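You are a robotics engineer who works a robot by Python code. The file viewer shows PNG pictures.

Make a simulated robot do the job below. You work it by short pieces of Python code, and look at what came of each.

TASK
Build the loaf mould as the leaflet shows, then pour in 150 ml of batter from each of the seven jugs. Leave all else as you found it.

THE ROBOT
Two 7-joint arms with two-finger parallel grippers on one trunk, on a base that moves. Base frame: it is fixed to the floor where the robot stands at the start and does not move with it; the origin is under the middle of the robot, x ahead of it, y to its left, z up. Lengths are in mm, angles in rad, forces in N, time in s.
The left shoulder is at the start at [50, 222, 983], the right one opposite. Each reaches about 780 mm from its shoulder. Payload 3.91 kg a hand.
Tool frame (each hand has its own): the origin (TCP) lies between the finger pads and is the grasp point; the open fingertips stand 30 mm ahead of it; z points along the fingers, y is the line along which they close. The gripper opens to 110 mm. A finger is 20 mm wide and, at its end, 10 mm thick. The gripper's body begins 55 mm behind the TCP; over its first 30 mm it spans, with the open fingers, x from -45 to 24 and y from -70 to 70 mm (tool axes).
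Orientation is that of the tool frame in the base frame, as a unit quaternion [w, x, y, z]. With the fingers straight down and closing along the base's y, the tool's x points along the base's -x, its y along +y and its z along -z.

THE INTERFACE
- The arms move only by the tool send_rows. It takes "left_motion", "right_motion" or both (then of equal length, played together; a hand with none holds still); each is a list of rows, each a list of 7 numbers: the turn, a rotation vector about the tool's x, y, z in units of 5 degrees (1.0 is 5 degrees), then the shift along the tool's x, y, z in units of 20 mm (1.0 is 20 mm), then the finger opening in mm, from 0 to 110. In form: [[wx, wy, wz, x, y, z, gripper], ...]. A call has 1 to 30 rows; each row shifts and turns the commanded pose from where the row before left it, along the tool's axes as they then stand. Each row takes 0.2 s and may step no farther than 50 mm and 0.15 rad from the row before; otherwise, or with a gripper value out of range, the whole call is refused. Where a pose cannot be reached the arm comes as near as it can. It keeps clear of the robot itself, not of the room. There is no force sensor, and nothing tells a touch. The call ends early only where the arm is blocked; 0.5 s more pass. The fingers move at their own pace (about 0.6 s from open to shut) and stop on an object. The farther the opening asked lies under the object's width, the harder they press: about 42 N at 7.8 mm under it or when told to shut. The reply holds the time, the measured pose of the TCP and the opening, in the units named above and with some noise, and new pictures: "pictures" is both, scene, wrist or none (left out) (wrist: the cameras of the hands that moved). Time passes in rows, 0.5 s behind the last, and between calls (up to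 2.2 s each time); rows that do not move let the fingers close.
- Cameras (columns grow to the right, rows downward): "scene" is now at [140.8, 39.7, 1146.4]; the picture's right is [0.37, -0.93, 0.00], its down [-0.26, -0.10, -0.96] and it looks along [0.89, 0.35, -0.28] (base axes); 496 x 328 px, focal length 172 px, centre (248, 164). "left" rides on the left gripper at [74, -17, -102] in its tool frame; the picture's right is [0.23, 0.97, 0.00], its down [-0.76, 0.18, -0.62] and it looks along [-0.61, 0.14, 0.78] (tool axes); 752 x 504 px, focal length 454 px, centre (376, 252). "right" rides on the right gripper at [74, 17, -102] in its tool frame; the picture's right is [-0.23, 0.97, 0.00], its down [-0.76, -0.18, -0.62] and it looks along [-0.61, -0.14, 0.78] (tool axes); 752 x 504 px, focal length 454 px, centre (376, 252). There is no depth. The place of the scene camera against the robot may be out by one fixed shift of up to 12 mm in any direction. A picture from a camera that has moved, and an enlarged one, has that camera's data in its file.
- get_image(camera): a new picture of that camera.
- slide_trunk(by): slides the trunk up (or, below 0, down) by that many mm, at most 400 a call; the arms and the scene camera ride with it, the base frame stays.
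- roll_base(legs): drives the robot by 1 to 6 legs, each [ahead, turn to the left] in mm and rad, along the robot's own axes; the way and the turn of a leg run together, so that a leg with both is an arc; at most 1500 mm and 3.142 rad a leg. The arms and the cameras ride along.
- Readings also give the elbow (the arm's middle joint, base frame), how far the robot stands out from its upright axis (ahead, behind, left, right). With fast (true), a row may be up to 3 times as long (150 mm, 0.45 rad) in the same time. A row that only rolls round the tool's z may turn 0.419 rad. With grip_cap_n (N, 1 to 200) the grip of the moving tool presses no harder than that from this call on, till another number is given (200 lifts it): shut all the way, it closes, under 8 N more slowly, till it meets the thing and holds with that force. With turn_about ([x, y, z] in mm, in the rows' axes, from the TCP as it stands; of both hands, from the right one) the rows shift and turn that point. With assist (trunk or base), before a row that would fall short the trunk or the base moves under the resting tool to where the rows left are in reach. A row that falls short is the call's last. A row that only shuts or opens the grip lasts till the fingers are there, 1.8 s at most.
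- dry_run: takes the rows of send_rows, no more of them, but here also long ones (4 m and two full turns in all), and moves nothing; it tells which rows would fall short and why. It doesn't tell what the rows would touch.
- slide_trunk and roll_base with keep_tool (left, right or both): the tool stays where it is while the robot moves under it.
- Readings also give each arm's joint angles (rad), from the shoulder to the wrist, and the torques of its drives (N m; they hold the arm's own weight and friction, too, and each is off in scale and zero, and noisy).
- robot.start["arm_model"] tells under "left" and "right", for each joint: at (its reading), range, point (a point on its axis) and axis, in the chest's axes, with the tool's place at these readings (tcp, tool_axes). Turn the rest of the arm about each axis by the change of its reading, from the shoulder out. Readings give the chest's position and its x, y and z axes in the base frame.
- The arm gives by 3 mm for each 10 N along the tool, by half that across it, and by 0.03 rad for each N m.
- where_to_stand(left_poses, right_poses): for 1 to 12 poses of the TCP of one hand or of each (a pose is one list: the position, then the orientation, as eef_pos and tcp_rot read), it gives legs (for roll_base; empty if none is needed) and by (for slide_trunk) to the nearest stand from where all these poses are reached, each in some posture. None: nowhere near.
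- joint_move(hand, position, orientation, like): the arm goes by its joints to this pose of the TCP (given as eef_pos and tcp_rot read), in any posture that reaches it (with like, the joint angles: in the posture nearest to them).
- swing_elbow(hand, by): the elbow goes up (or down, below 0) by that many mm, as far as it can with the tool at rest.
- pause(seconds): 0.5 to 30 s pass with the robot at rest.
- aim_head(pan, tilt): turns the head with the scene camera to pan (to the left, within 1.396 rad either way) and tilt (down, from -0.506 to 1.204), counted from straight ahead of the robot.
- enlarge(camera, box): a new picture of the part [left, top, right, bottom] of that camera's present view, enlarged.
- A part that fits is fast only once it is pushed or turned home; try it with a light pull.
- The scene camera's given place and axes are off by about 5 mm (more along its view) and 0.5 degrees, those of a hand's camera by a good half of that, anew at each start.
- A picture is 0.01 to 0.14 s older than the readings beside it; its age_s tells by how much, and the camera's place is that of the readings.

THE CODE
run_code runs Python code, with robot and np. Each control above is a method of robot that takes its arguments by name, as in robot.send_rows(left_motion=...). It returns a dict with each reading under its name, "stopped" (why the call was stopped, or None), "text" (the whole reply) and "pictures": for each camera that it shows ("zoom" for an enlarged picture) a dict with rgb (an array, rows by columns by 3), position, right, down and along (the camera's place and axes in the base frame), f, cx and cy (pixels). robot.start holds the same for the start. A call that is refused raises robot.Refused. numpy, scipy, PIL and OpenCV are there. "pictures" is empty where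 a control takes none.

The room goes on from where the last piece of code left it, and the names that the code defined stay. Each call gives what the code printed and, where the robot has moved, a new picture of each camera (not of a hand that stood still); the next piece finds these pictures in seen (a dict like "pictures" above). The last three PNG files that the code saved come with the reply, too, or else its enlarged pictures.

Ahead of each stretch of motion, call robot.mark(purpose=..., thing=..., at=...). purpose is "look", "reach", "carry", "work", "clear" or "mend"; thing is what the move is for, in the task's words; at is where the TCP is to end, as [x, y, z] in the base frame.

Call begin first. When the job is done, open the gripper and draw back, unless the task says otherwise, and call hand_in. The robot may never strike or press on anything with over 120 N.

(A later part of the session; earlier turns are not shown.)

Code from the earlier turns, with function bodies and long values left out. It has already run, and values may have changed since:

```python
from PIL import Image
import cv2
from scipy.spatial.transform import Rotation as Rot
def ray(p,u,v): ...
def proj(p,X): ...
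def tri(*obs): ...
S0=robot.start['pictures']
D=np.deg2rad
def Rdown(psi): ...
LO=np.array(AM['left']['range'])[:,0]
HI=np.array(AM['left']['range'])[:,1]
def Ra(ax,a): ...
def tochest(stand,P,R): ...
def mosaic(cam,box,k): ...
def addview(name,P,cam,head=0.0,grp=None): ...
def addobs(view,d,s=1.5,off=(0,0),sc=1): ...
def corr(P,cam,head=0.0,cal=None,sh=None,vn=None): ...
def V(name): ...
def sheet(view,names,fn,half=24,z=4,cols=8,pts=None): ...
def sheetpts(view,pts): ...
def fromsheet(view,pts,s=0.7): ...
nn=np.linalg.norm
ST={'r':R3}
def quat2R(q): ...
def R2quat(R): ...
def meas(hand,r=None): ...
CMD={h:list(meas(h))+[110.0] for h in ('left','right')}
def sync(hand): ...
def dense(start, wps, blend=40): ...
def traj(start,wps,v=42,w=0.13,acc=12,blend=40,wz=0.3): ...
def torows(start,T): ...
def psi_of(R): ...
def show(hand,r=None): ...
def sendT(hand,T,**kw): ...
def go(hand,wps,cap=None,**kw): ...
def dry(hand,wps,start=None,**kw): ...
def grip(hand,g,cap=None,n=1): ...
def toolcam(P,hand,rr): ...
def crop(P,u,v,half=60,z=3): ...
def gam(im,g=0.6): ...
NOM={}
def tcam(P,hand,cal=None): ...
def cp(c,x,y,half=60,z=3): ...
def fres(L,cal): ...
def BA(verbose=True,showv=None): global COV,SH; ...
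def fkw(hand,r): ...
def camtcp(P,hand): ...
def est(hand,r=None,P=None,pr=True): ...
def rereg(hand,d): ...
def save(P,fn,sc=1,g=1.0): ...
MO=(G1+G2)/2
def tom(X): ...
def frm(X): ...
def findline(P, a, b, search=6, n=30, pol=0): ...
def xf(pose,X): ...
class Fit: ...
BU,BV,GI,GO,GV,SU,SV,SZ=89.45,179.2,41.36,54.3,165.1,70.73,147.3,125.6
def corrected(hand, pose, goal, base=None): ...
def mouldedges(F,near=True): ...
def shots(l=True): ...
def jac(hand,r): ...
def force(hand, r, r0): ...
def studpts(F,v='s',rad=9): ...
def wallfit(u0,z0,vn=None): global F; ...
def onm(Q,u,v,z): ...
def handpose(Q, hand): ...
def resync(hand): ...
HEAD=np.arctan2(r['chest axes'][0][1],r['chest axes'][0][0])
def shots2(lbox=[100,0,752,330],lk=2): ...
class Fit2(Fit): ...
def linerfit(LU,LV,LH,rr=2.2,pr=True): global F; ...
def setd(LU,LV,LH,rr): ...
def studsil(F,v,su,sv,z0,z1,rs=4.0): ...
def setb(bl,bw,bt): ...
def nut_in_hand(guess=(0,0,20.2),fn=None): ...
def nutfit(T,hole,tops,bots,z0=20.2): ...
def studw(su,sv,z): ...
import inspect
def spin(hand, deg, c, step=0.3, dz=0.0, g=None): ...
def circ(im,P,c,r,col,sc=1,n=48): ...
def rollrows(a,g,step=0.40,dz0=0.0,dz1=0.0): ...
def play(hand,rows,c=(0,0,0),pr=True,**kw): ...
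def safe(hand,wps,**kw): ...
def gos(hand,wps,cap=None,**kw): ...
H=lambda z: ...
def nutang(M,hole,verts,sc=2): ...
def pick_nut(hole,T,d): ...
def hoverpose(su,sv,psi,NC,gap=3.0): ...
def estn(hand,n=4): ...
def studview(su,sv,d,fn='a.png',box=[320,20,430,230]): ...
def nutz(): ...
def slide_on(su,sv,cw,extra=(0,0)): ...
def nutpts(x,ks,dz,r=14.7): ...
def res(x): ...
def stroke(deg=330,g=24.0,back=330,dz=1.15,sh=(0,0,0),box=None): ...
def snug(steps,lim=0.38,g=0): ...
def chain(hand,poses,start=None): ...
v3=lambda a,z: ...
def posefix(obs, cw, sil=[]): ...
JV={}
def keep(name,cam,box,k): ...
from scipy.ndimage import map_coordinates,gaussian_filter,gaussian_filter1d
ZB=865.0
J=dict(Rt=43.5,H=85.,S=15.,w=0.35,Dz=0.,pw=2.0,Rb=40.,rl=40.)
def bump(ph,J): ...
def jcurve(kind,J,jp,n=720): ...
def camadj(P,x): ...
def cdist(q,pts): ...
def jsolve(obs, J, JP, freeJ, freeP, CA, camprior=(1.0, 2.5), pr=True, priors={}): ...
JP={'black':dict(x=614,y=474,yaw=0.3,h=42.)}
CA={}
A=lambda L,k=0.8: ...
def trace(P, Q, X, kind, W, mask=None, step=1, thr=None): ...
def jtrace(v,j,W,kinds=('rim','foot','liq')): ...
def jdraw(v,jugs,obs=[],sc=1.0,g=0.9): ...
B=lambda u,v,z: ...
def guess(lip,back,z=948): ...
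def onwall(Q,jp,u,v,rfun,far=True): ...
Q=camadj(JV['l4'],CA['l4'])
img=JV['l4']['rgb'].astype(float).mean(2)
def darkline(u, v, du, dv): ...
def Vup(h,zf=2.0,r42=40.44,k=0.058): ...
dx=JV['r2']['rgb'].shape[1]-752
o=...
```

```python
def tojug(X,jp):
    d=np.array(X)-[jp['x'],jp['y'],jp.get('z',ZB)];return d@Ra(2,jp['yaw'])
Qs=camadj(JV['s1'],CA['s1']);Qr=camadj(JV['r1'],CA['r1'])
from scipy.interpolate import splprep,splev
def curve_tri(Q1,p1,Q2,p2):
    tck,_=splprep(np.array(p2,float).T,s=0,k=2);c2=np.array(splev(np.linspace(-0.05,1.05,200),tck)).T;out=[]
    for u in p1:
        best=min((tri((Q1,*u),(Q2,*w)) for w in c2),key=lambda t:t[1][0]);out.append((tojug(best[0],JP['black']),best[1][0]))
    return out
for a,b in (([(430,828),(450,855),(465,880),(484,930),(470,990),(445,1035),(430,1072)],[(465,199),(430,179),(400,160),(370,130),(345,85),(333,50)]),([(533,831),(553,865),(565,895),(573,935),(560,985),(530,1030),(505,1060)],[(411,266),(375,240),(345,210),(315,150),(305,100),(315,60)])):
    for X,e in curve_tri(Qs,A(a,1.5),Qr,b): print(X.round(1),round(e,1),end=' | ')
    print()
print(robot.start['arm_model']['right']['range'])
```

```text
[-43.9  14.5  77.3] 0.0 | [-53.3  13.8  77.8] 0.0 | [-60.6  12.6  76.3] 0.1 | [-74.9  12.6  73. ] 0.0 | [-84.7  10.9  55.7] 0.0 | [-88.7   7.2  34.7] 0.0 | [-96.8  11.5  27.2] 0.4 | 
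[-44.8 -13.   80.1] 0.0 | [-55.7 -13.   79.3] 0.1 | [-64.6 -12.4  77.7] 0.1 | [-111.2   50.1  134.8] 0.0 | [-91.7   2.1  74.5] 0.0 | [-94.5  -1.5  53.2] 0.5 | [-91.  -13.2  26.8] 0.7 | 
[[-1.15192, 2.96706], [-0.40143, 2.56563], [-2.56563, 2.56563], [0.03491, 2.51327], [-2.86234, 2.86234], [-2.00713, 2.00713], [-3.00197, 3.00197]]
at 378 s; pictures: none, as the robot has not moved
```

```python
def ikv(hand,P,R,n=48):
    # P (N,3), R (N,3,3) chest frame -> q (N,n,2,7), elbow (N,n,3), ok (N)
    sg=1 if hand=='left' else -1;Sh=np.array([50,sg*222.2,0]);Wc=P-190*R[:,:,2];v=Wc-Sh;d=np.linalg.norm(v,axis=1)
    a=np.hypot(297.6,20);b=np.hypot(288,20);ok=d<a+b-0.01;dd=np.minimum(d,a+b-0.01)
    q4=np.pi-np.arccos((a*a+b*b-dd*dd)/(2*a*b))+q4s*(np.arctan2(20,297.6)+np.arctan2(20,288))
    E0=np.array([20,0,-297.6]);R4=Rot.from_rotvec(np.outer(-q4,[0,1,0])).as_matrix();w0=E0+R4@np.array([-20,0,-288.])
    u0=w0/np.linalg.norm(w0,axis=1)[:,None];e0=E0-(u0@E0)[:,None]*u0;e0/=np.linalg.norm(e0,axis=1)[:,None];F0=np.stack([u0,e0,np.cross(u0,e0)],2)
    u=v/d[:,None];dn=np.array([0,0,-1.])+u[:,2:3]*u;dn/=np.linalg.norm(dn,axis=1)[:,None];sd=np.cross(u,dn)*(-sg)
    ph=np.linspace(-np.pi/3,np.pi*5/6,n);e=dn[:,None]*np.cos(ph)[None,:,None]+sd[:,None]*np.sin(ph)[None,:,None];U=np.broadcast_to(u[:,None],e.shape)
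    R3=np.stack([U,e,np.cross(U,e)],3)@F0.transpose(0,2,1)[:,None]
    e1=np.arctan2(R3[...,0,2],R3[...,2,2]);e2=-np.arcsin(np.clip(R3[...,1,2],-1,1));e3=np.arctan2(R3[...,1,0],R3[...,1,1])
    mid=(LO+HI)/2;wrap=lambda q,m:(q-m+np.pi)%(2*np.pi)-np.pi+m
    qa=wrap(np.stack([-e1,sg*e2,sg*e3],-1),mid[:3]);qb=wrap(np.stack([-e1-np.pi,sg*(np.pi-e2),sg*(e3+np.pi)],-1),mid[:3])
    mg=lambda q:np.minimum(q-LO[:3],HI[:3]-q).min(-1);q123=np.where((mg(qa)>=mg(qb))[...,None],qa,qb)
    M_=(R3@R4[:,None]).transpose(0,1,3,2)@(R@np.diag([-1,1,-1.]))[:,None]
    f1=np.arctan2(M_[...,1,2],M_[...,0,2]);f2=np.arccos(np.clip(M_[...,2,2],-1,1));f3=np.arctan2(M_[...,2,1],-M_[...,2,0])
    w1=np.stack([sg*f1,-f2,sg*f3],-1);w2=wrap(np.stack([sg*(f1+np.pi),f2,sg*(f3+np.pi)],-1),0)
    q4_=np.broadcast_to(q4[:,None,None],f1.shape+(1,))
    q=np.stack([np.concatenate([q123,q4_,w],-1) for w in(w1,w2)],2)
    return q,Sh+R3@E0,ok,Wc,ph
r=ST['r'];stand=(r['chest position'][0],r['chest position'][1],-0.7298,r['chest position'][2])
for q4s in (1,-1):
  for hand in('left','right'):
    Pc,Rc=tochest(stand,*meas(hand));q,El,ok,Wc,ph=ikv(hand,Pc[None],Rc[None],200)
    qq=q.reshape(-1,7);i=np.argmin(np.abs(qq-np.array(r[hand+'_joint angles'])).sum(1));print(q4s,hand,qq[i],r[hand+'_joint angles'],'swivel',np.rad2deg(ph[i//2]))
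```

```text
1 left [ 1.4   0.04 -1.06  0.54  1.06 -1.67 -2.85] [1.503, 0.087, -1.477, 0.56, 1.463, -1.56, -2.805] swivel -59.99999999999999
1 right [ 1.87 -0.09 -0.8   1.08 -1.62  2.36 -1.87] [2.194, 0.07, -1.412, 1.089, -1.068, 2.004, -1.958] swivel -59.99999999999999
-1 left [ 1.46 -0.07 -1.06  0.27  1.05 -1.6  -2.97] [1.503, 0.087, -1.477, 0.56, 1.463, -1.56, -2.805] swivel -59.99999999999999
-1 right [ 1.97 -0.18 -0.79  0.81 -1.76  2.34 -2.06] [2.194, 0.07, -1.412, 1.089, -1.068, 2.004, -1.958] swivel -59.99999999999999
at 378 s; pictures: none, as the robot has not moved
```

```python
src=inspect.getsource(ikv).replace("*(-sg)","*sg");exec(src);IKSRC=src;q4s=1
for hand in('left','right'):
    Pc,Rc=tochest(stand,*meas(hand));q,El,ok,Wc,ph=ikv(hand,Pc[None],Rc[None],200)
    qq=q.reshape(-1,7);i=np.argmin(np.abs(qq-np.array(r[hand+'_joint angles'])).sum(1));print(hand,qq[i],r[hand+'_joint angles'],'swivel',np.rad2deg(ph[i//2]))
LIP=np.array([52.3,0,83.5])
def grasp_in_jug(lam,s,al=0,zc=62.,back=4.):
    # tool pose in jug frame; lam lean back toward the handle; s=+1 camera on the spout side
    z=np.array([np.sin(D(lam)),0,-np.cos(D(lam))]);x=s*np.array([np.cos(D(lam)),0,np.sin(D(lam))]);R=Ra(2,D(al))@np.array([x,np.cross(z,x),z]).T
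    return np.array([0,0,zc])-R[:,2]*back,R
def jugpose(j,dz=0): return np.array([JP[j]['x'],JP[j]['y'],ZB+dz]),Ra(2,JP[j]['yaw'])
def pourpose(beta,th,lip):
    R=Ra(2,D(beta))@Ra(1,D(th));return np.array(lip)-R@LIP,R
def comp(jp,g): return jp[0]+jp[1]@g[0],jp[1]@g[1]
def lipz(th): return 979+12+max(83.5*np.cos(D(th))-12*np.sin(D(th)),14)
def margins(hand,stand,P,R,n=36):
    cx,cy,th,zc=stand;Q=Ra(2,-th);Pc=(P-[cx,cy,zc])@Q.T;Rc=Q@R
    q,El,ok,Wc,ph=ikv(hand,Pc,Rc,n)
    mm=np.minimum(q-LO,HI-q);mm[...,3]=np.minimum(q[...,3]-0.30,HI[3]-q[...,3])
    m=mm[...,:6].min(-1);Ew=El@Q+[cx,cy,zc];Ww=Wc@Q+[cx,cy,zc]
    pen=np.where(Ew[...,0]>460,(Ew[...,2]-1080)/300,9)
    for t in(0,0.5,1):
        X=El*(1-t)+Wc[:,None]*t;pen=np.minimum(pen,(np.hypot(X[...,0],X[...,1])-215)/300)
    pen=np.minimum(pen,np.where(Ew[...,0]>740,(1320-Ew[...,2])/300,9))
    m=np.minimum(m,pen[...,None]);m[~ok]=-9
    return m,q
import itertools,time
order=['black','red','orange','purple','blue','teal','yellow']
lams=[0,15,30,45,60];combos=[(l,s) for l in lams for s in(1,-1)];betas=[87.25,-92.75]
poses=[];key=[]
for l,s in combos:
    g=grasp_in_jug(l,s)
    for j in order:
        for dz in(0,130): poses.append(comp(jugpose(j,dz),g));key.append(('g',j,l,s))
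    for b in betas:
        for v in(-50,50):
            for th in(0,35,55,78): poses.append(comp(pourpose(b,th,frm([0,v,lipz(th)+(25 if th==0 else 0)-MO[2]])),g));key.append(('p',b,v,l,s))
PP=np.array([p for p,_ in poses]);RR=np.array([p for _,p in poses]);ks=sorted(set(key),key=key.index);ki={k:[i for i,x in enumerate(key) if x==k] for k in ks}
def evalstand(hand,stand):
    m,q=margins(hand,stand,PP,RR);mb=m.max(1);km={k:mb[ki[k]].min(0) for k in ks};out={}
    for br in(0,1):
        best={}
        for j in order:
            best[j]=max((min(km['g',j,l,s][br],km['p',b,v,l,s][br]),l,s,b,v) for l,s in combos for b in betas for v in(-50,50))
        out[br]=best
    return out
t0=time.time();res_=[]
for hand in('left','right'):
    for y in range(150,751,75):
        for hd in(-75,-60,-45,-30,-15,0,15,30,45,60,75):
            if (hand=='left' and hd>15) or (hand=='right' and hd<-15): continue
            for zc in(1150,1230):
                o=evalstand(hand,(210,y,D(hd),zc))
                for br in(0,1): res_.append((min(b[0] for b in o[br].values()),hand,y,hd,zc,br,o[br]))
res_.sort(key=lambda t:-t[0]);print(time.time()-t0)
for hand in('left','right'):
    for t in [t for t in res_ if t[1]==hand][:6]: print(round(t[0],2),t[1:6],{j:(round(float(b[0]),2),)+b[1:] for j,b in t[6].items()})
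```

```text
left [ 1.51  0.08 -1.49  0.54  1.47 -1.56 -2.81] [1.503, 0.087, -1.477, 0.56, 1.463, -1.56, -2.805] swivel 84.57286432160804
right [ 2.19  0.07 -1.41  1.08 -1.07  2.   -1.96] [2.194, 0.07, -1.412, 1.089, -1.068, 2.004, -1.958] swivel 100.40201005025128
6.166813135147095
0.19 ('left', 150, -30, 1150, 0) {'black': (0.36, 0, 1, -92.75, -50), 'red': (0.19, 0, 1, -92.75, -50), 'orange': (0.43, 0, 1, -92.75, -50), 'purple': (0.31, 60, 1, 87.25, -50), 'blue': (0.37, 0, 1, -92.75, -50), 'teal': (0.43, 0, 1, -92.75, -50), 'yellow': (0.43, 0, 1, -92.75, -50)}
0.19 ('left', 150, -30, 1150, 1) {'black': (0.36, 0, 1, -92.75, -50), 'red': (0.19, 0, 1, -92.75, -50), 'orange': (0.43, 0, 1, -92.75, -50), 'purple': (0.24, 45, 1, 87.25, -50), 'blue': (0.37, 0, 1, -92.75, -50), 'teal': (0.43, 0, 1, -92.75, -50), 'yellow': (0.43, 0, 1, -92.75, -50)}
0.19 ('left', 150, -30, 1230, 0) {'black': (0.36, 0, 1, -92.75, -50), 'red': (0.19, 0, 1, -92.75, -50), 'orange': (0.48, 0, 1, -92.75, -50), 'purple': (0.42, 60, 1, 87.25, -50), 'blue': (0.48, 0, 1, -92.75, -50), 'teal': (0.48, 0, 1, -92.75, -50), 'yellow': (0.48, 0, 1, -92.75, -50)}
0.19 ('left', 150, -30, 1230, 1) {'black': (0.36, 0, 1, -92.75, -50), 'red': (0.19, 0, 1, -92.75, -50), 'orange': (0.48, 0, 1, -92.75, -50), 'purple': (0.4, 45, 1, 87.25, -50), 'blue': (0.48, 0, 1, -92.75, -50), 'teal': (0.48, 0, 1, -92.75, -50), 'yellow': (0.48, 0, 1, -92.75, -50)}
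0.18 ('left', 150, -15, 1150, 0) {'black': (0.48, 0, 1, -92.75, -50), 'red': (0.36, 0, 1, -92.75, -50), 'orange': (0.37, 0, 1, -92.75, -50), 'purple': (0.29, 60, 1, 87.25, -50), 'blue': (0.38, 0, 1, -92.75, -50), 'teal': (0.4, 0, 1, -92.75, -50), 'yellow': (0.18, 0, 1, -92.75, -50)}
0.18 ('left', 150, -15, 1150, 1) {'black': (0.48, 0, 1, -92.75, -50), 'red': (0.36, 0, 1, -92.75, -50), 'orange': (0.37, 0, 1, -92.75, -50), 'purple': (0.27, 45, 1, 87.25, -50), 'blue': (0.38, 0, 1, -92.75, -50), 'teal': (0.4, 0, 1, -92.75, -50), 'yellow': (0.18, 0, 1, -92.75, -50)}
0.31 ('right', 600, 15, 1230, 0) {'black': (0.42, 0, 1, -92.75, -50), 'red': (0.36, 0, 1, -92.75, -50), 'orange': (0.47, 0, 1, -92.75, -50), 'purple': (0.39, 60, 1, 87.25, -50), 'blue': (0.47, 0, 1, -92.75, -50), 'teal': (0.44, 0, 1, -92.75, -50), 'yellow': (0.31, 0, 1, -92.75, -50)}
0.29 ('right', 600, 15, 1150, 0) {'black': (0.42, 0, 1, -92.75, -50), 'red': (0.37, 0, 1, -92.75, -50), 'orange': (0.39, 0, 1, -92.75, -50), 'purple': (0.29, 60, 1, 87.25, -50), 'blue': (0.4, 60, 1, 87.25, -50), 'teal': (0.29, 0, 1, -92.75, -50), 'yellow': (0.33, 0, 1, -92.75, -50)}
0.27 ('right', 600, 15, 1230, 1) {'black': (0.42, 0, 1, -92.75, -50), 'red': (0.36, 0, 1, -92.75, -50), 'orange': (0.47, 0, 1, -92.75, -50), 'purple': (0.27, 45, 1, 87.25, -50), 'blue': (0.47, 0, 1, -92.75, -50), 'teal': (0.44, 0, 1, -92.75, -50), 'yellow': (0.31, 0, 1, -92.75, -50)}
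0.22 ('right', 450, 30, 1230, 0) {'black': (0.29, 0, 1, -92.75, -50), 'red': (0.22, 0, 1, -92.75, -50), 'orange': (0.29, 0, 1, -92.75, -50), 'purple': (0.35, 60, 1, 87.25, -50), 'blue': (0.32, 60, 1, 87.25, -50), 'teal': (0.29, 0, 1, -92.75, -50), 'yellow': (0.25, 0, 1, -92.75, -50)}
0.22 ('right', 450, 30, 1150, 0) {'black': (0.22, 0, 1, -92.75, -50), 'red': (0.22, 0, 1, -92.75, -50), 'orange': (0.22, 0, 1, -92.75, -50), 'purple': (0.27, 60, 1, 87.25, -50), 'blue': (0.28, 60, 1, 87.25, -50), 'teal': (0.23, 60, 1, 87.25, -50), 'yellow': (0.22, 0, 1, -92.75, -50)}
0.22 ('right', 600, 15, 1150, 1) {'black': (0.42, 0, 1, -92.75, -50), 'red': (0.37, 0, 1, -92.75, -50), 'orange': (0.39, 0, 1, -92.75, -50), 'purple': (0.22, 45, 1, 87.25, -50), 'blue': (0.36, 0, 1, -92.75, -50), 'teal': (0.29, 0, 1, -92.75, -50), 'yellow': (0.33, 0, 1, -92.75, -50)}
at 378 s; pictures: none, as the robot has not moved
```

```python
J.update(r44=41.55,kk=0.039,zf=2.5)
def rin(z,ph=None,sp=1.0):
    r=J['r44']+J['kk']*(z-44)
    if ph is None: return r
    t=np.clip((z-58)/(J['H']-58),0,1);return r+sp*J['S']*bump(ph,J)*t**1.6
_z=np.linspace(2.5,83.5,163);_z=(_z[1:]+_z[:-1])/2;_ph=np.linspace(-np.pi,np.pi,144,endpoint=False);_s=(np.arange(60)+0.5)/60
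_Z,_PH,_S=np.meshgrid(_z,_ph,_s,indexing='ij');_Rr=rin(_Z,_PH);_X=(_Rr*_S*np.cos(_PH)).ravel();_Y=(_Rr*_S*np.sin(_PH)).ravel();_ZZ=_Z.ravel();_dV=(_Rr**2*_S*(1/60)*(2*np.pi/144)*0.5).ravel()/1000
def Vplane(up,c): return float((_dV*np.clip((c-(_X*up[0]+_Y*up[1]+_ZZ*up[2]))/0.8+0.5,0,1)).sum())
LIPI=np.array([51.6,0,83.5])
def Vkeep(th,head=0.):
    up=np.array([-np.sin(D(th)),0,np.cos(D(th))]);return Vplane(up,up@LIPI+head)
print('V0',Vplane([0,0,1],44.05),[ (th,round(Vkeep(th),1),round(Vkeep(th,1)-Vkeep(th),1)) for th in(30,35,38,40,45,50,55,58,60,62,64,66,70)])
from scipy.spatial.transform import Slerp
GR={j:dict(lam=27,s=1,al=0,zc=58.,back=12.) for j in order};GR['black']['al']=-20;GR['red']['al']=20;GR['yellow']['lam']=5
ROT={'black':-1,'red':-1,'orange':1,'purple':-1,'blue':-1,'teal':0,'yellow':1};BETA=-92.75
def jugpath(j,v=-25,n=6):
    p0,R0=jugpose(j);y0=np.rad2deg(JP[j]['yaw']);dy=(BETA-y0+180)%360-180
    if ROT[j]*dy<0: dy+=360*ROT[j]
    L=[(p0,R0),(p0+[0,0,85],R0),(p0+[0,0,165],R0)];pe,Re=pourpose(BETA,18,frm([0,v,lipz(18)+30-MO[2]]))
    for t in np.linspace(0,1,n+1)[1:]: L.append((L[2][0]*(1-t)+pe*t,Ra(2,D(y0+dy*t))@Ra(1,D(18*max(0,2*t-1)))))
    for th in(28,38,48,58,68): L.append(pourpose(BETA,th,frm([0,v,lipz(th)-MO[2]])))
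    g=grasp_in_jug(**GR[j]);return [comp(x,g) for x in L]
def dp(hand,stand,L,br=0,full=False):
    m,q=margins(hand,stand,np.array([p for p,_ in L]),np.array([p for _,p in L]),40);m=m[:,:,br];q=q[:,:,br];m=np.minimum(m,3.0-np.abs(q[...,6]))
    best=m[0];bk=[]
    for i in range(1,len(L)):
        okk=np.abs(q[i][:,None]-q[i-1][None]).max(-1)<1.0;c=np.where(okk,best[None],-9);bk.append(c.argmax(1));best=np.minimum(c.max(1),m[i])
    if not full: return best.max()
    k=[int(best.argmax())]
    for b in bk[::-1]: k.append(int(b[k[-1]]))
    return np.array([q[i,kk] for i,kk in enumerate(k[::-1])])
paths={j:jugpath(j) for j in order};out=[]
for y in range(500,701,25):
    for hd in range(0,46,5):
        for zc in(1180,1230):
            ms=[dp('right',(210,y,D(hd),zc),paths[j]) for j in order];out.append((min(ms),y,hd,zc,np.array(ms)))
out.sort(key=lambda t:-t[0])
for t in out[:10]: print(t)
```

```text
V0 216.76729029752104 [(30, 272.5, 6.6), (35, 238.2, 6.9), (38, 215.9, 7.1), (40, 200.1, 7.3), (45, 158.3, 7.3), (50, 119.8, 6.6), (55, 86.7, 5.8), (58, 69.5, 5.3), (60, 59.0, 5.0), (62, 49.3, 4.6), (64, 40.5, 4.3), (66, 32.5, 3.8), (70, 18.8, 2.9)]
(np.float64(0.05885989869957564), 600, 15, 1230, array([0.16, 0.06, 0.22, 0.22, 0.22, 0.22, 0.16]))
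(np.float64(0.041568431680289564), 600, 15, 1180, array([0.12, 0.05, 0.18, 0.18, 0.18, 0.18, 0.04]))
(np.float64(0.0033991831447961474), 600, 20, 1180, array([0.08, 0.  , 0.26, 0.31, 0.31, 0.07, 0.04]))
(np.float64(-0.007966416505794438), 600, 20, 1230, array([ 0.09, -0.01,  0.33,  0.35,  0.35,  0.2 ,  0.16]))
(np.float64(-0.009581070107100853), 575, 20, 1230, array([ 0.13, -0.01,  0.26,  0.26,  0.26,  0.18,  0.19]))
(np.float64(-0.021337084007104323), 575, 20, 1180, array([ 0.12, -0.02,  0.22,  0.22,  0.22,  0.11,  0.04]))
(np.float64(-0.05814771809062558), 575, 25, 1230, array([ 0.06, -0.06,  0.34,  0.39,  0.39, -0.02,  0.04]))
(np.float64(-0.07602400063670789), 550, 25, 1230, array([ 0.11, -0.08,  0.3 ,  0.3 ,  0.3 ,  0.09,  0.2 ]))
(np.float64(-0.0887210238699403), 550, 25, 1180, array([ 0.1 , -0.09,  0.24,  0.25,  0.24, -0.05,  0.05]))
(np.float64(-0.09007041996249843), 575, 25, 1180, array([ 0.05, -0.07,  0.27,  0.34,  0.34, -0.09,  0.04]))
at 378 s; pictures: none, as the robot has not moved
```

```python
LAM=[0,10,20,30];paths={}
for j in order:
    for l in LAM:
        old=GR[j]['lam'];GR[j]['lam']=l;paths[j,l]=jugpath(j,v=-30);GR[j]['lam']=old
out=[]
for x in(170,190,210):
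  for y in range(540,641,20):
    for hd in range(8,33,4):
        ms=np.array([[dp('right',(x,y,D(hd),1225),paths[j,l]) for l in LAM] for j in order]);out.append((ms.max(1).min(),x,y,hd,ms))
out.sort(key=lambda t:-t[0])
for t in out[:12]: print(round(t[0],2),t[1:4],t[4].max(1),[LAM[i] for i in t[4].argmax(1)])
print(out[0][4])
```

```text
0.27 (210, 580, 16) [0.43 0.34 0.45 0.29 0.29 0.37 0.27] [0, 0, 0, 20, 20, 0, 0]
0.27 (190, 560, 20) [0.4  0.35 0.46 0.28 0.29 0.34 0.27] [0, 0, 10, 20, 20, 0, 0]
0.27 (210, 560, 20) [0.39 0.29 0.48 0.33 0.34 0.34 0.27] [0, 0, 10, 20, 10, 0, 0]
0.27 (210, 580, 20) [0.36 0.27 0.48 0.34 0.37 0.28 0.27] [0, 0, 10, 20, 20, 0, 0]
0.27 (190, 540, 24) [0.43 0.32 0.48 0.33 0.35 0.28 0.27] [0, 0, 10, 20, 10, 0, 0]
0.27 (190, 560, 24) [0.4  0.27 0.47 0.33 0.39 0.28 0.27] [0, 0, 10, 20, 20, 0, 0]
0.25 (210, 600, 16) [0.39 0.35 0.48 0.25 0.31 0.34 0.27] [0, 0, 10, 20, 20, 10, 0]
0.24 (170, 540, 24) [0.4  0.35 0.47 0.24 0.3  0.34 0.27] [10, 0, 10, 20, 10, 0, 0]
0.23 (190, 580, 20) [0.38 0.27 0.47 0.23 0.33 0.34 0.27] [0, 0, 10, 20, 20, 0, 0]
0.23 (210, 540, 20) [0.42 0.29 0.45 0.23 0.39 0.33 0.27] [0, 0, 0, 20, 10, 0, 0]
0.22 (170, 580, 28) [0.39 0.27 0.48 0.37 0.37 0.22 0.23] [0, 0, 10, 30, 30, 0, 0]
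0.22 (170, 560, 28) [0.41 0.22 0.47 0.31 0.34 0.22 0.27] [0, 10, 10, 30, 20, 0, 0]
[[ 0.43  0.32  0.23 -9.  ]
 [ 0.34  0.22  0.1   0.01]
 [ 0.45  0.44  0.29  0.11]
 [-9.   -9.    0.29  0.11]
 [ 0.16  0.27  0.29  0.11]
 [ 0.37  0.33  0.29  0.11]
 [ 0.27  0.1  -9.   -9.  ]]
at 378 s; pictures: none, as the robot has not moved
```

```python
for j in order: GR[j].update(s=-1,zc=52.,back=6.)
LAM=[0,10,20,30];paths={}
for j in order:
    for l in LAM:
        GR[j]['lam']=l;paths[j,l]=jugpath(j,v=-30)
out=[]
for x in(190,210):
  for y in range(540,641,20):
    for hd in range(8,29,4):
        ms=np.array([[dp('right',(x,y,D(hd),1225),paths[j,l],br=1) for l in LAM] for j in order]);out.append((ms.max(1).min(),x,y,hd,ms))
out.sort(key=lambda t:-t[0])
for t in out[:8]: print(round(t[0],2),t[1:4],t[4].max(1),[LAM[i] for i in t[4].argmax(1)])
STAND=(205,575,D(19),1230)
print(np.array([[dp('right',STAND,paths[j,l],br=1) for l in LAM] for j in order]))
print(dp('right',STAND,paths['black',10],br=1,full=True)[[0,2,5,8,10,12]])
def lookpose(hand,cam,tgt,up,row=140):
    c=NOM[hand];dt=c[1]@np.array([0,(row-252)/454,1]);dt/=nn(dt);d=np.array(tgt,float)-cam;d/=nn(d)
    R=Rot.align_vectors([d,[0,0,up]],[dt,[1,0,0]],weights=[1e3,1])[0].as_matrix();return np.array(cam)-R@c[0],R
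for cam in([440,920,1250],[470,960,1230],[500,1000,1220],[450,860,1200]):
  for up in(1,-1):
    p,R=lookpose('left',cam,[678,730,985],up);m,q=margins('left',STAND,p[None],R[None]);m=np.minimum(m,3-np.abs(q[...,6]));k=m[0,:,0].argmax()
    print(cam,up,p.round(),R[:,2],round(m[0,k,0],2),q[0,k,0])
```

```text
0.29 (210, 560, 20) [0.39 0.29 0.46 0.33 0.34 0.36 0.29] [0, 0, 10, 20, 10, 0, 0]
0.29 (210, 580, 20) [0.37 0.29 0.46 0.34 0.37 0.35 0.29] [0, 0, 10, 20, 20, 0, 0]
0.29 (190, 540, 24) [0.43 0.32 0.46 0.33 0.35 0.3  0.29] [0, 0, 10, 20, 10, 0, 0]
0.29 (190, 560, 24) [0.41 0.29 0.46 0.33 0.39 0.3  0.29] [0, 0, 10, 20, 20, 0, 0]
0.28 (190, 580, 28) [0.33 0.28 0.46 0.38 0.38 0.29 0.34] [0, 0, 10, 30, 30, 0, 0]
0.27 (190, 560, 28) [0.35 0.27 0.46 0.36 0.36 0.29 0.33] [0, 0, 10, 20, 20, 0, 0]
0.27 (210, 580, 16) [0.43 0.35 0.44 0.27 0.29 0.4  0.37] [0, 0, 0, 20, 20, 0, 0]
0.25 (190, 560, 20) [0.47 0.37 0.49 0.25 0.29 0.36 0.37] [0, 0, 0, 20, 20, 0, 0]
[[ 0.41  0.31  0.22  0.11]
 [ 0.33  0.21  0.1  -0.01]
 [ 0.45  0.48  0.36  0.19]
 [-9.   -9.    0.3   0.19]
 [ 0.16  0.28  0.36  0.19]
 [ 0.36  0.36  0.27  0.19]
 [ 0.29  0.2  -9.   -9.  ]]
[[ 1.52  0.96 -1.95  2.12 -2.    1.29 -1.15]
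 [ 1.73  1.03 -1.59  2.2  -1.6   1.68 -1.26]
 [ 1.81  0.4  -1.73  1.63 -1.43  1.66 -0.42]
 [ 1.51  0.07 -1.29  1.11 -1.67  1.65  0.17]
 [ 1.39  0.31 -1.31  1.41 -1.65  1.26  0.19]
 [ 1.42  0.52 -1.51  1.6  -1.49  0.73  0.1 ]]
[440, 920, 1250] 1 [ 496.  867. 1149.] [ 0.81 -0.51 -0.29] 0.05 [ 0.33 -0.06  0.52  2.47  1.17 -1.94  2.63]
[440, 920, 1250] -1 [ 531.  856. 1188.] [ 0.26 -0.34 -0.9 ] 0.5 [ 1.66  1.   -1.21  2.01  1.89 -1.49  0.05]
[470, 960, 1230] 1 [ 520.  895. 1133.] [ 0.72 -0.64 -0.25] 0.31 [ 0.25  0.23  0.42  2.2   1.45 -1.67  2.51]
[470, 960, 1230] -1 [ 551.  880. 1173.] [ 0.23 -0.41 -0.88] 0.64 [ 1.92  1.03 -1.64  1.88  2.06 -1.31 -0.34]
[500, 1000, 1220] 1 [ 542.  925. 1126.] [ 0.62 -0.75 -0.21] 0.59 [ 0.26  0.61  0.2   1.93  1.82 -1.39  2.29]
[500, 1000, 1220] -1 [ 569.  907. 1168.] [ 0.19 -0.47 -0.86] 0.65 [ 1.88  1.   -1.65  1.7   2.15 -1.36 -0.65]
[450, 860, 1200] 1 [ 516.  815. 1101.] [ 0.88 -0.38 -0.26] -0.05 [-0.04 -0.11  0.18  2.57  0.84 -1.5   2.56]
[450, 860, 1200] -1 [ 551.  810. 1141.] [ 0.34 -0.31 -0.89] 0.41 [ 1.27  0.79 -0.91  2.11  1.52 -1.58  0.36]
at 378 s; pictures: none, as the robot has not moved
```

```python
pf,Rf=lookpose('left',[450,985,1240],[678,730,985],-1)
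Pc,Rc=tochest(STAND,pf,Rf);r=ST['r'];Qn=Ra(2,HEAD);pn=Qn@Pc+[212,917,r['chest position'][2]];Rn=Qn@Rc
print(pf,pn,psi_of(Rn),Rn[:,2])
p=CMD['left'][0]
wps=[(p+[0,0,45],None,60,None,25),(pn,Rn,110)]
print(safe('left',wps))
robot.mark(purpose='clear',thing='loaf mould',at=[float(v) for v in pn])
grip('left',44)
gos('left',wps,w=0.14)
S=mosaic('scene',[228,115,392,225],6);save(S,'b.png',1,0.8)
keep('lm','left',[0,0,752,330],2);save(JV['lm'],'a.png',1,0.8)
```

```text
[ 531.45  903.38 1186.4 ] [ 657.88  792.13 1194.6 ] 70.98658304410952 [-0.26 -0.43 -0.87]
True
t 378.2 left pos [ 743.9  594.9 1024.7] err [ 3.55 -0.61  0.2 ] roterr(mrad) [-0.97  2.66 -0.95] psi -50.1 grip 44.2 chest z 1238.2 stopped None
   q [1.503, 0.091, -1.477, 0.564, 1.463, -1.562, -2.813] tau [17.18, -1.07, 2.67, 0.64, 0.04, -0.05, -0.03] elbow [621.2, 854.4, 1218.7]
19 rows
t 382.4 left pos [ 661.1  791.6 1193.5] err [ 3.22 -0.53 -1.1 ] roterr(mrad) [3.05 1.39 3.83] psi 71.3 grip 107.8 chest z 1240.7 stopped None
   q [1.564, 1.091, -1.159, 1.874, 1.97, -1.511, -0.342] tau [10.71, -0.91, 5.14, -0.6, 0.3, 0.2, 0.0] elbow [679.2, 1139.0, 1249.8]
at 382 s; pictures: scene, left, b.png, a.png
```

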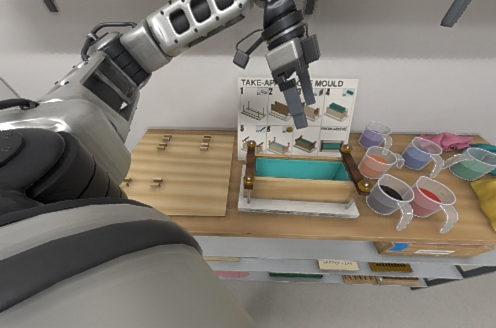

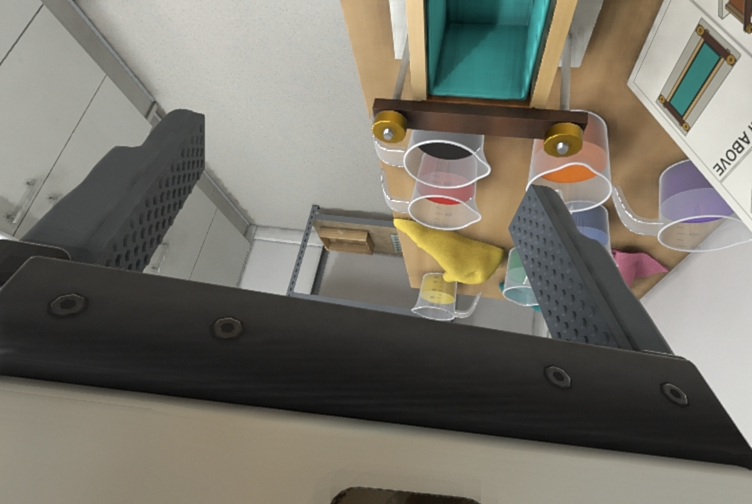

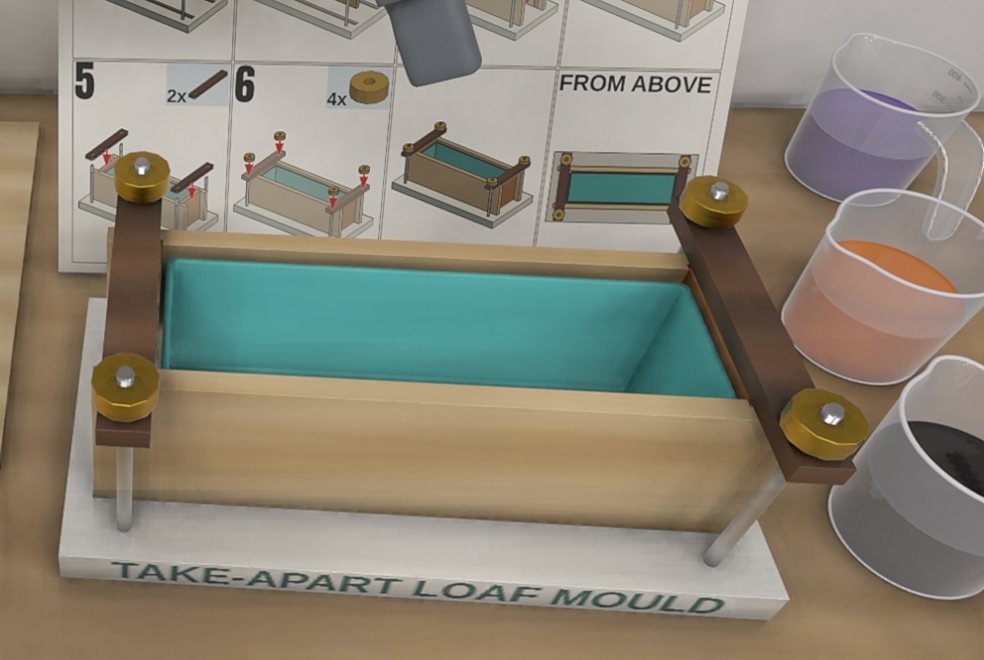

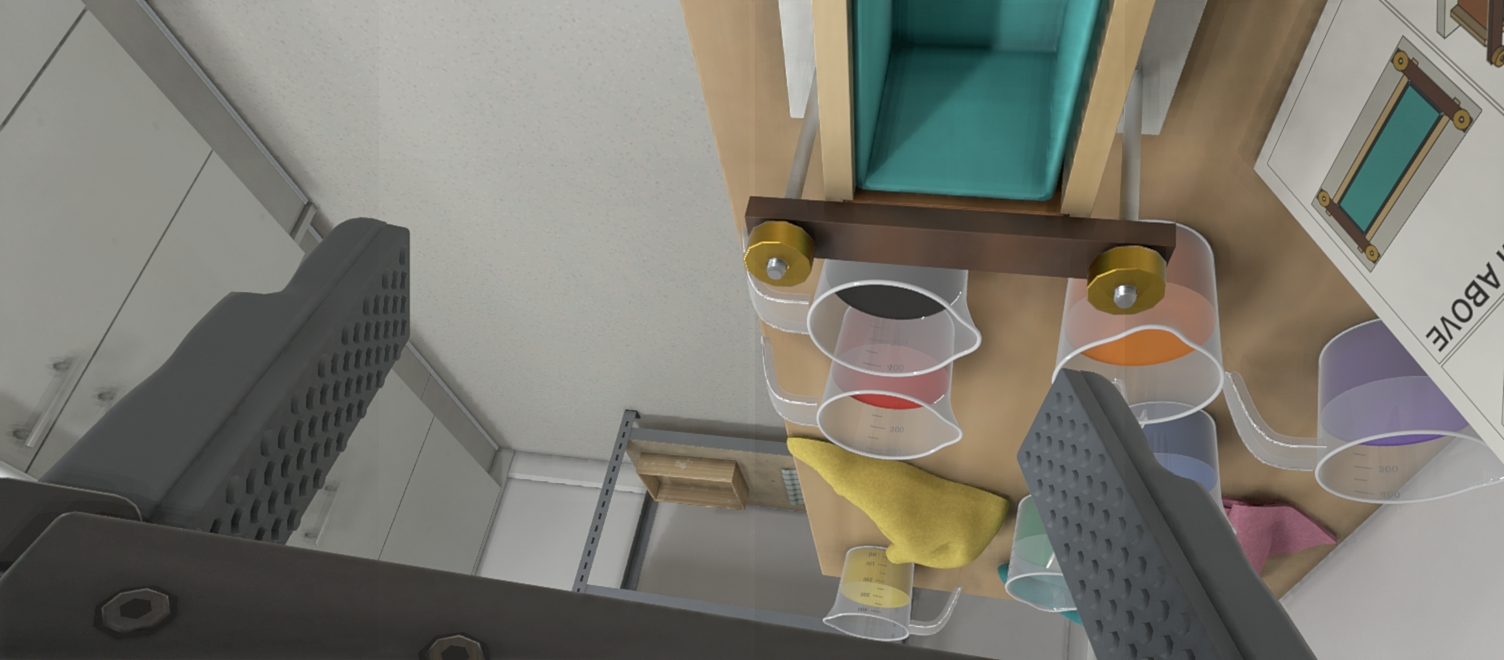

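```python
keep('lm','left',[360,0,610,170],5);save(JV['lm'],'a.png',1,0.7)
keep('ly','left',[400,250,500,325],6);keep('lp','left',[600,140,752,260],6)
Image.fromarray(np.hstack([jdraw('ly',['yellow']),jdraw('lp',['purple'],sc=0.625)])).save('b.png')
print(ST['r']['text'])
```

```text
time: 382.4
left_eef_pos: [661.1, 791.6, 1193.5]
left_tcp_rot: [0.105, 0.793, 0.552, -0.235]
left_gripper_width: 107.8
left_joint angles: [1.564, 1.091, -1.159, 1.874, 1.97, -1.511, -0.342]
left_joint torques: [10.71, -0.91, 5.14, -0.6, 0.3, 0.2, 0.0]
left_elbow: [679.2, 1139.0, 1249.8]
right_eef_pos: [516.7, 655.0, 1353.9]
right_tcp_rot: [0.0, 0.357, 0.934, 0.001]
right_gripper_width: 110.2
right_joint angles: [2.19, 0.075, -1.417, 1.103, -1.065, 1.993, -1.955]
right_joint torques: [11.04, 2.03, 3.29, -1.39, 0.05, -0.08, -0.11]
right_elbow: [276.8, 556.4, 1417.7]
left joints allow a turn about the tool's z of: [2.618, -3.491]
trunk travel left (down, up): [-479.0, 3.0]
robot x, y, heading: [212.0, 917.1, -0.731]
stands out: [488.0, 293.0, 547.0, 293.0]
chest position: [209.4, 918.1, 1240.7]
chest axes: [[0.7454, -0.6666, 0.0], [0.6666, 0.7454, 0.0], [0.0, 0.0, 1.0]]
head pan, tilt: [0.75, 0.799]
at 382 s; pictures: a.png, b.png
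```

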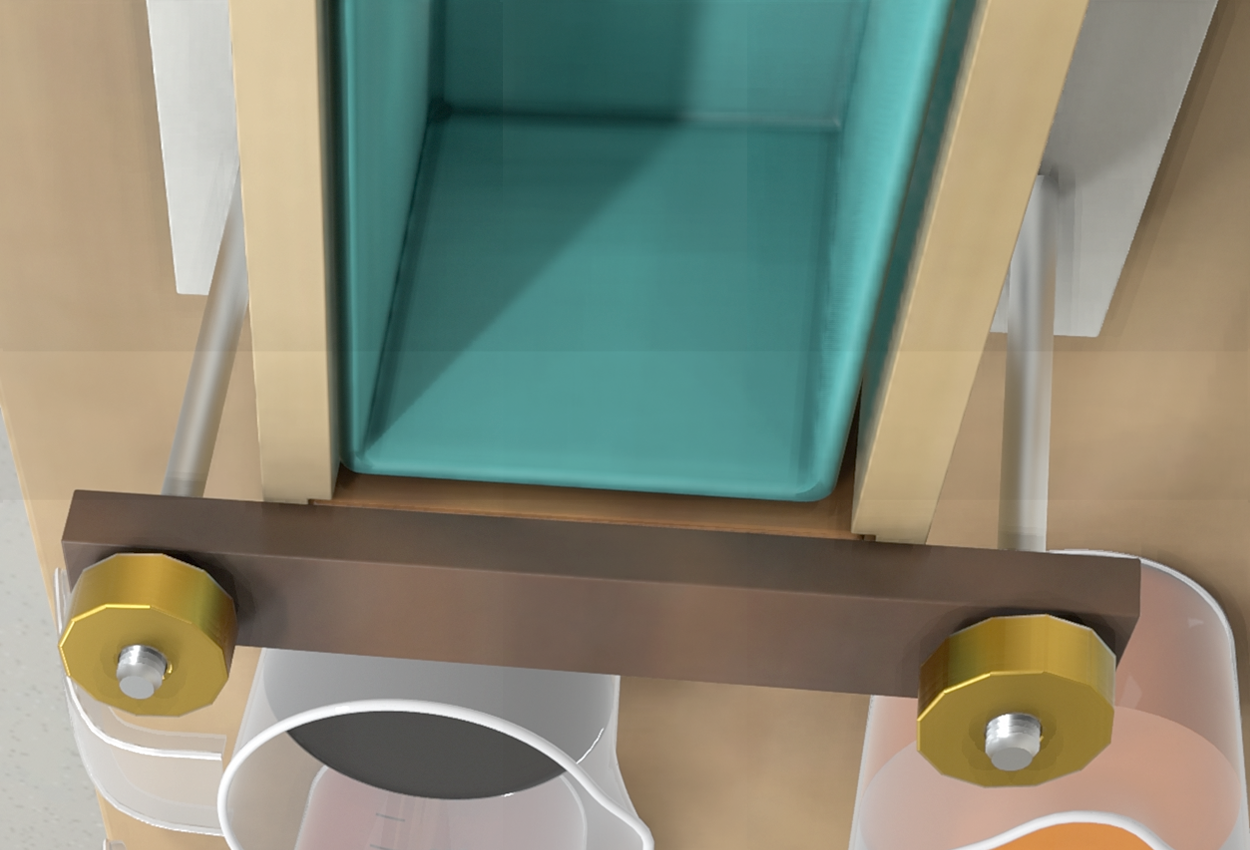

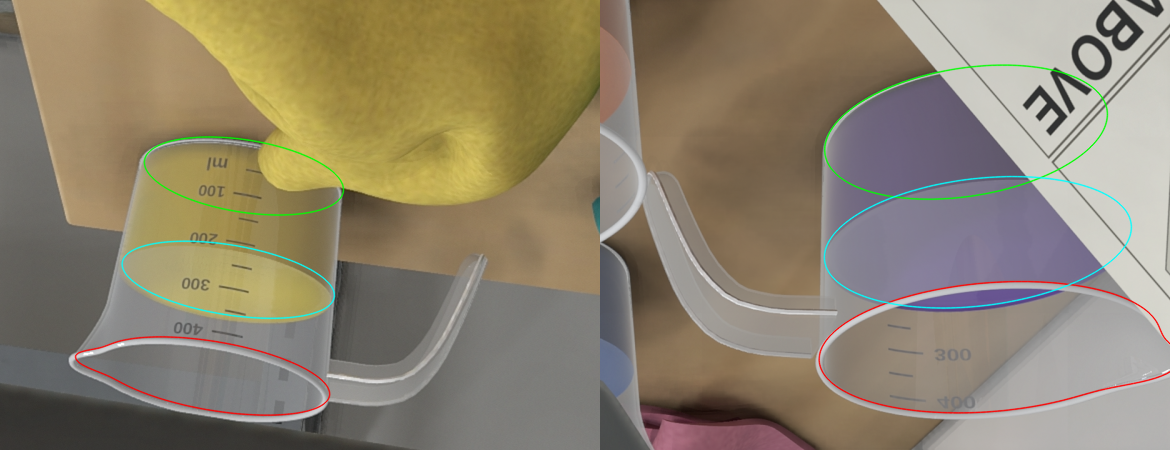

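```python
robot.mark(purpose='reach',thing='black jug',at=[634,476,925])
hd=np.arctan2(575-917,203-212);r=robot.roll_base(legs=[[0,float(hd+0.731)],[342,0]]);ST['r']=r
print(r['stopped'],r['robot x, y, heading'],r['stands out'],r['time'])
```

```text
None [200.5, 573.9, -1.599] [488.0, 293.0, 547.0, 293.0] 387.1
at 387 s; pictures: scene, right, left
```

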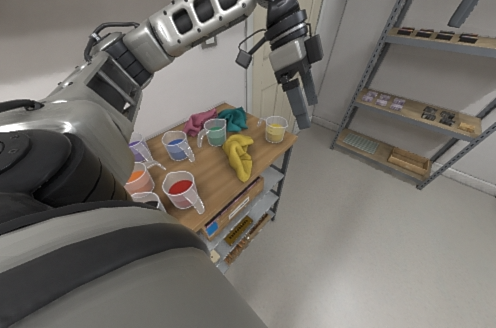

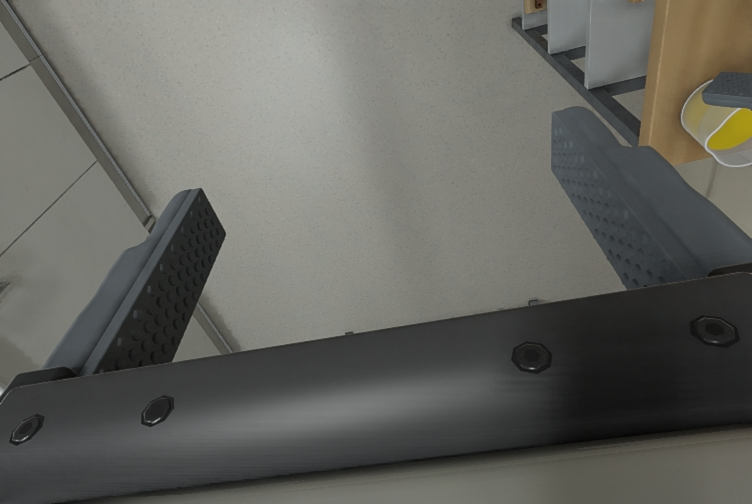

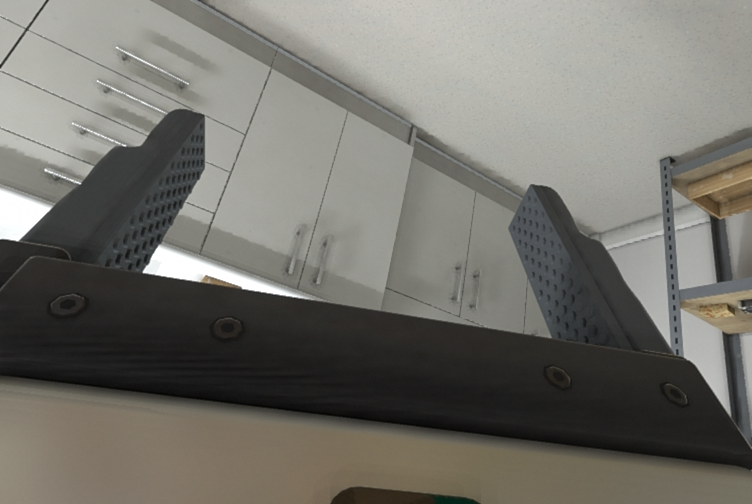

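```python
HEAD=-1.599;keep('s2','scene',[150,95,300,185],6)
robot.mark(purpose='reach',thing='black jug',at=[634,476,925])
r=robot.roll_base(legs=[[0,float(D(20)+1.599)]]);print(r['stopped'],r['robot x, y, heading'],r['stands out'],r['time'])
r=robot.aim_head(pan=-0.45,tilt=0.8);ST['r']=r
A_=np.array(r['chest axes']);HEAD=float(np.arctan2(A_[0,1],A_[0,0]));print(HEAD,r['chest position'])
resync('left');resync('right');print(CMD['right'][0],psi_of(CMD['right'][1]),CMD['left'][0])
Image.fromarray(jdraw('s2',['teal','yellow','blue'],sc=1.4)).save('a.png')
```

```text
None [202.0, 571.3, 0.344] [488.0, 293.0, 547.0, 293.0] 392.1
0.3467034610140718 [200.7, 572.3, 1241.0]
[ 577.59  716.8  1353.89] -160.07922720322398 [ 524.29  909.73 1195.75]
at 394 s; pictures: scene, right, left, a.png
```

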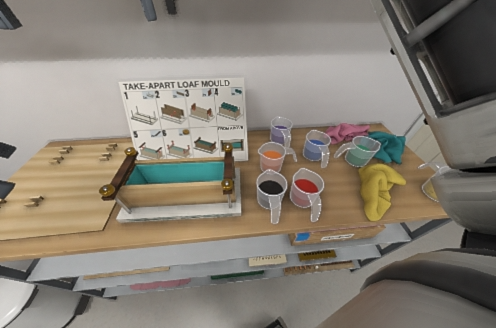

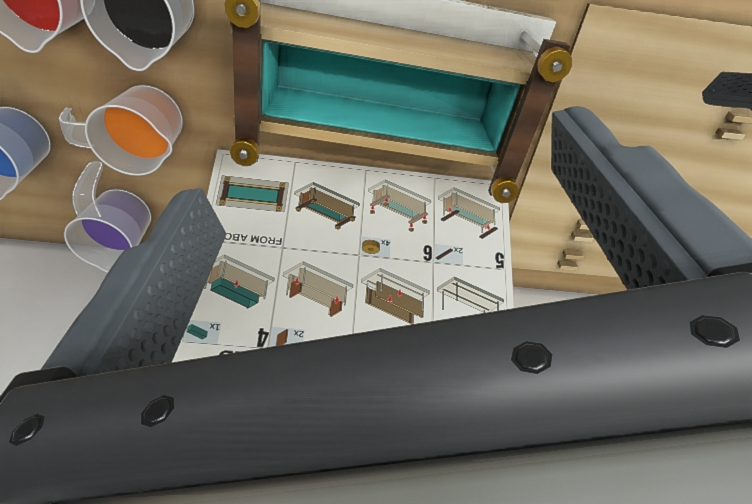

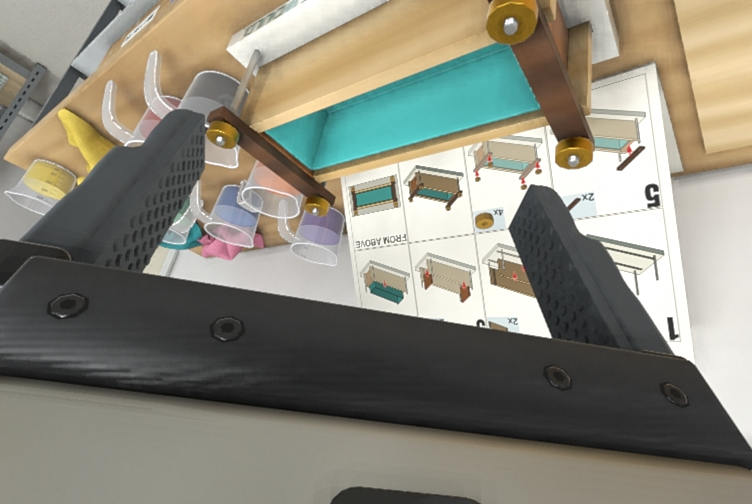

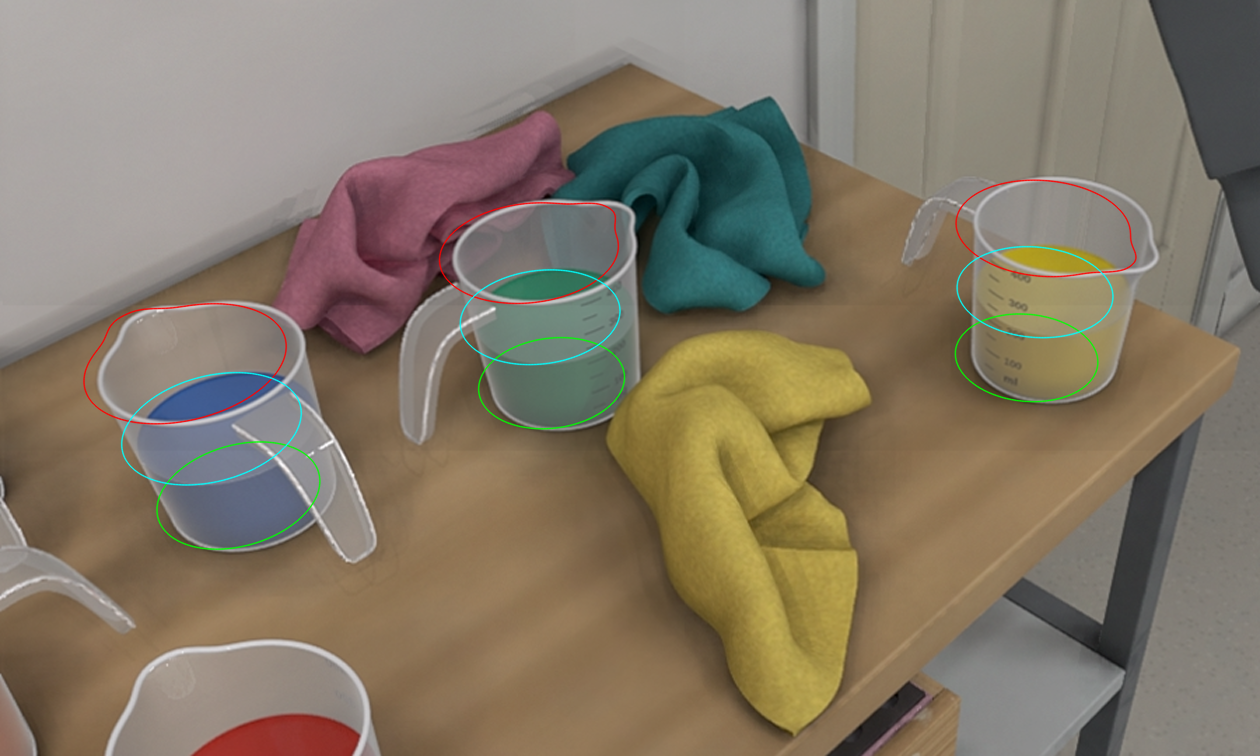

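```python
keep('s3','scene',[95,110,450,230],6);keep('r3','right',[0,0,600,280],4);keep('l9','left',[0,0,620,275],4)
tiles=[];info=[]
for v in('s3','r3','l9'):
    P=JV[v];row=[]
    for su,sv in((1,1),(-1,1),(1,-1),(-1,-1)):
        u=proj(P,studw(su,sv,SZ));h=70;u0=int(u[0])-h;v0=int(u[1])-h
        pad=cv2.copyMakeBorder(P['rgb'],200,200,200,200,cv2.BORDER_CONSTANT);t=cv2.resize(pad[v0+200:v0+200+2*h,u0+200:u0+200+2*h],None,fx=2,fy=2,interpolation=cv2.INTER_CUBIC);t[-1]=0;t[:,-1]=0
        row.append(t);info.append((v,su,sv,u0,v0))
    tiles.append(np.hstack(row))
Image.fromarray(np.vstack(tiles)).save('a.png')
```

```text
at 394 s; pictures: a.png
```

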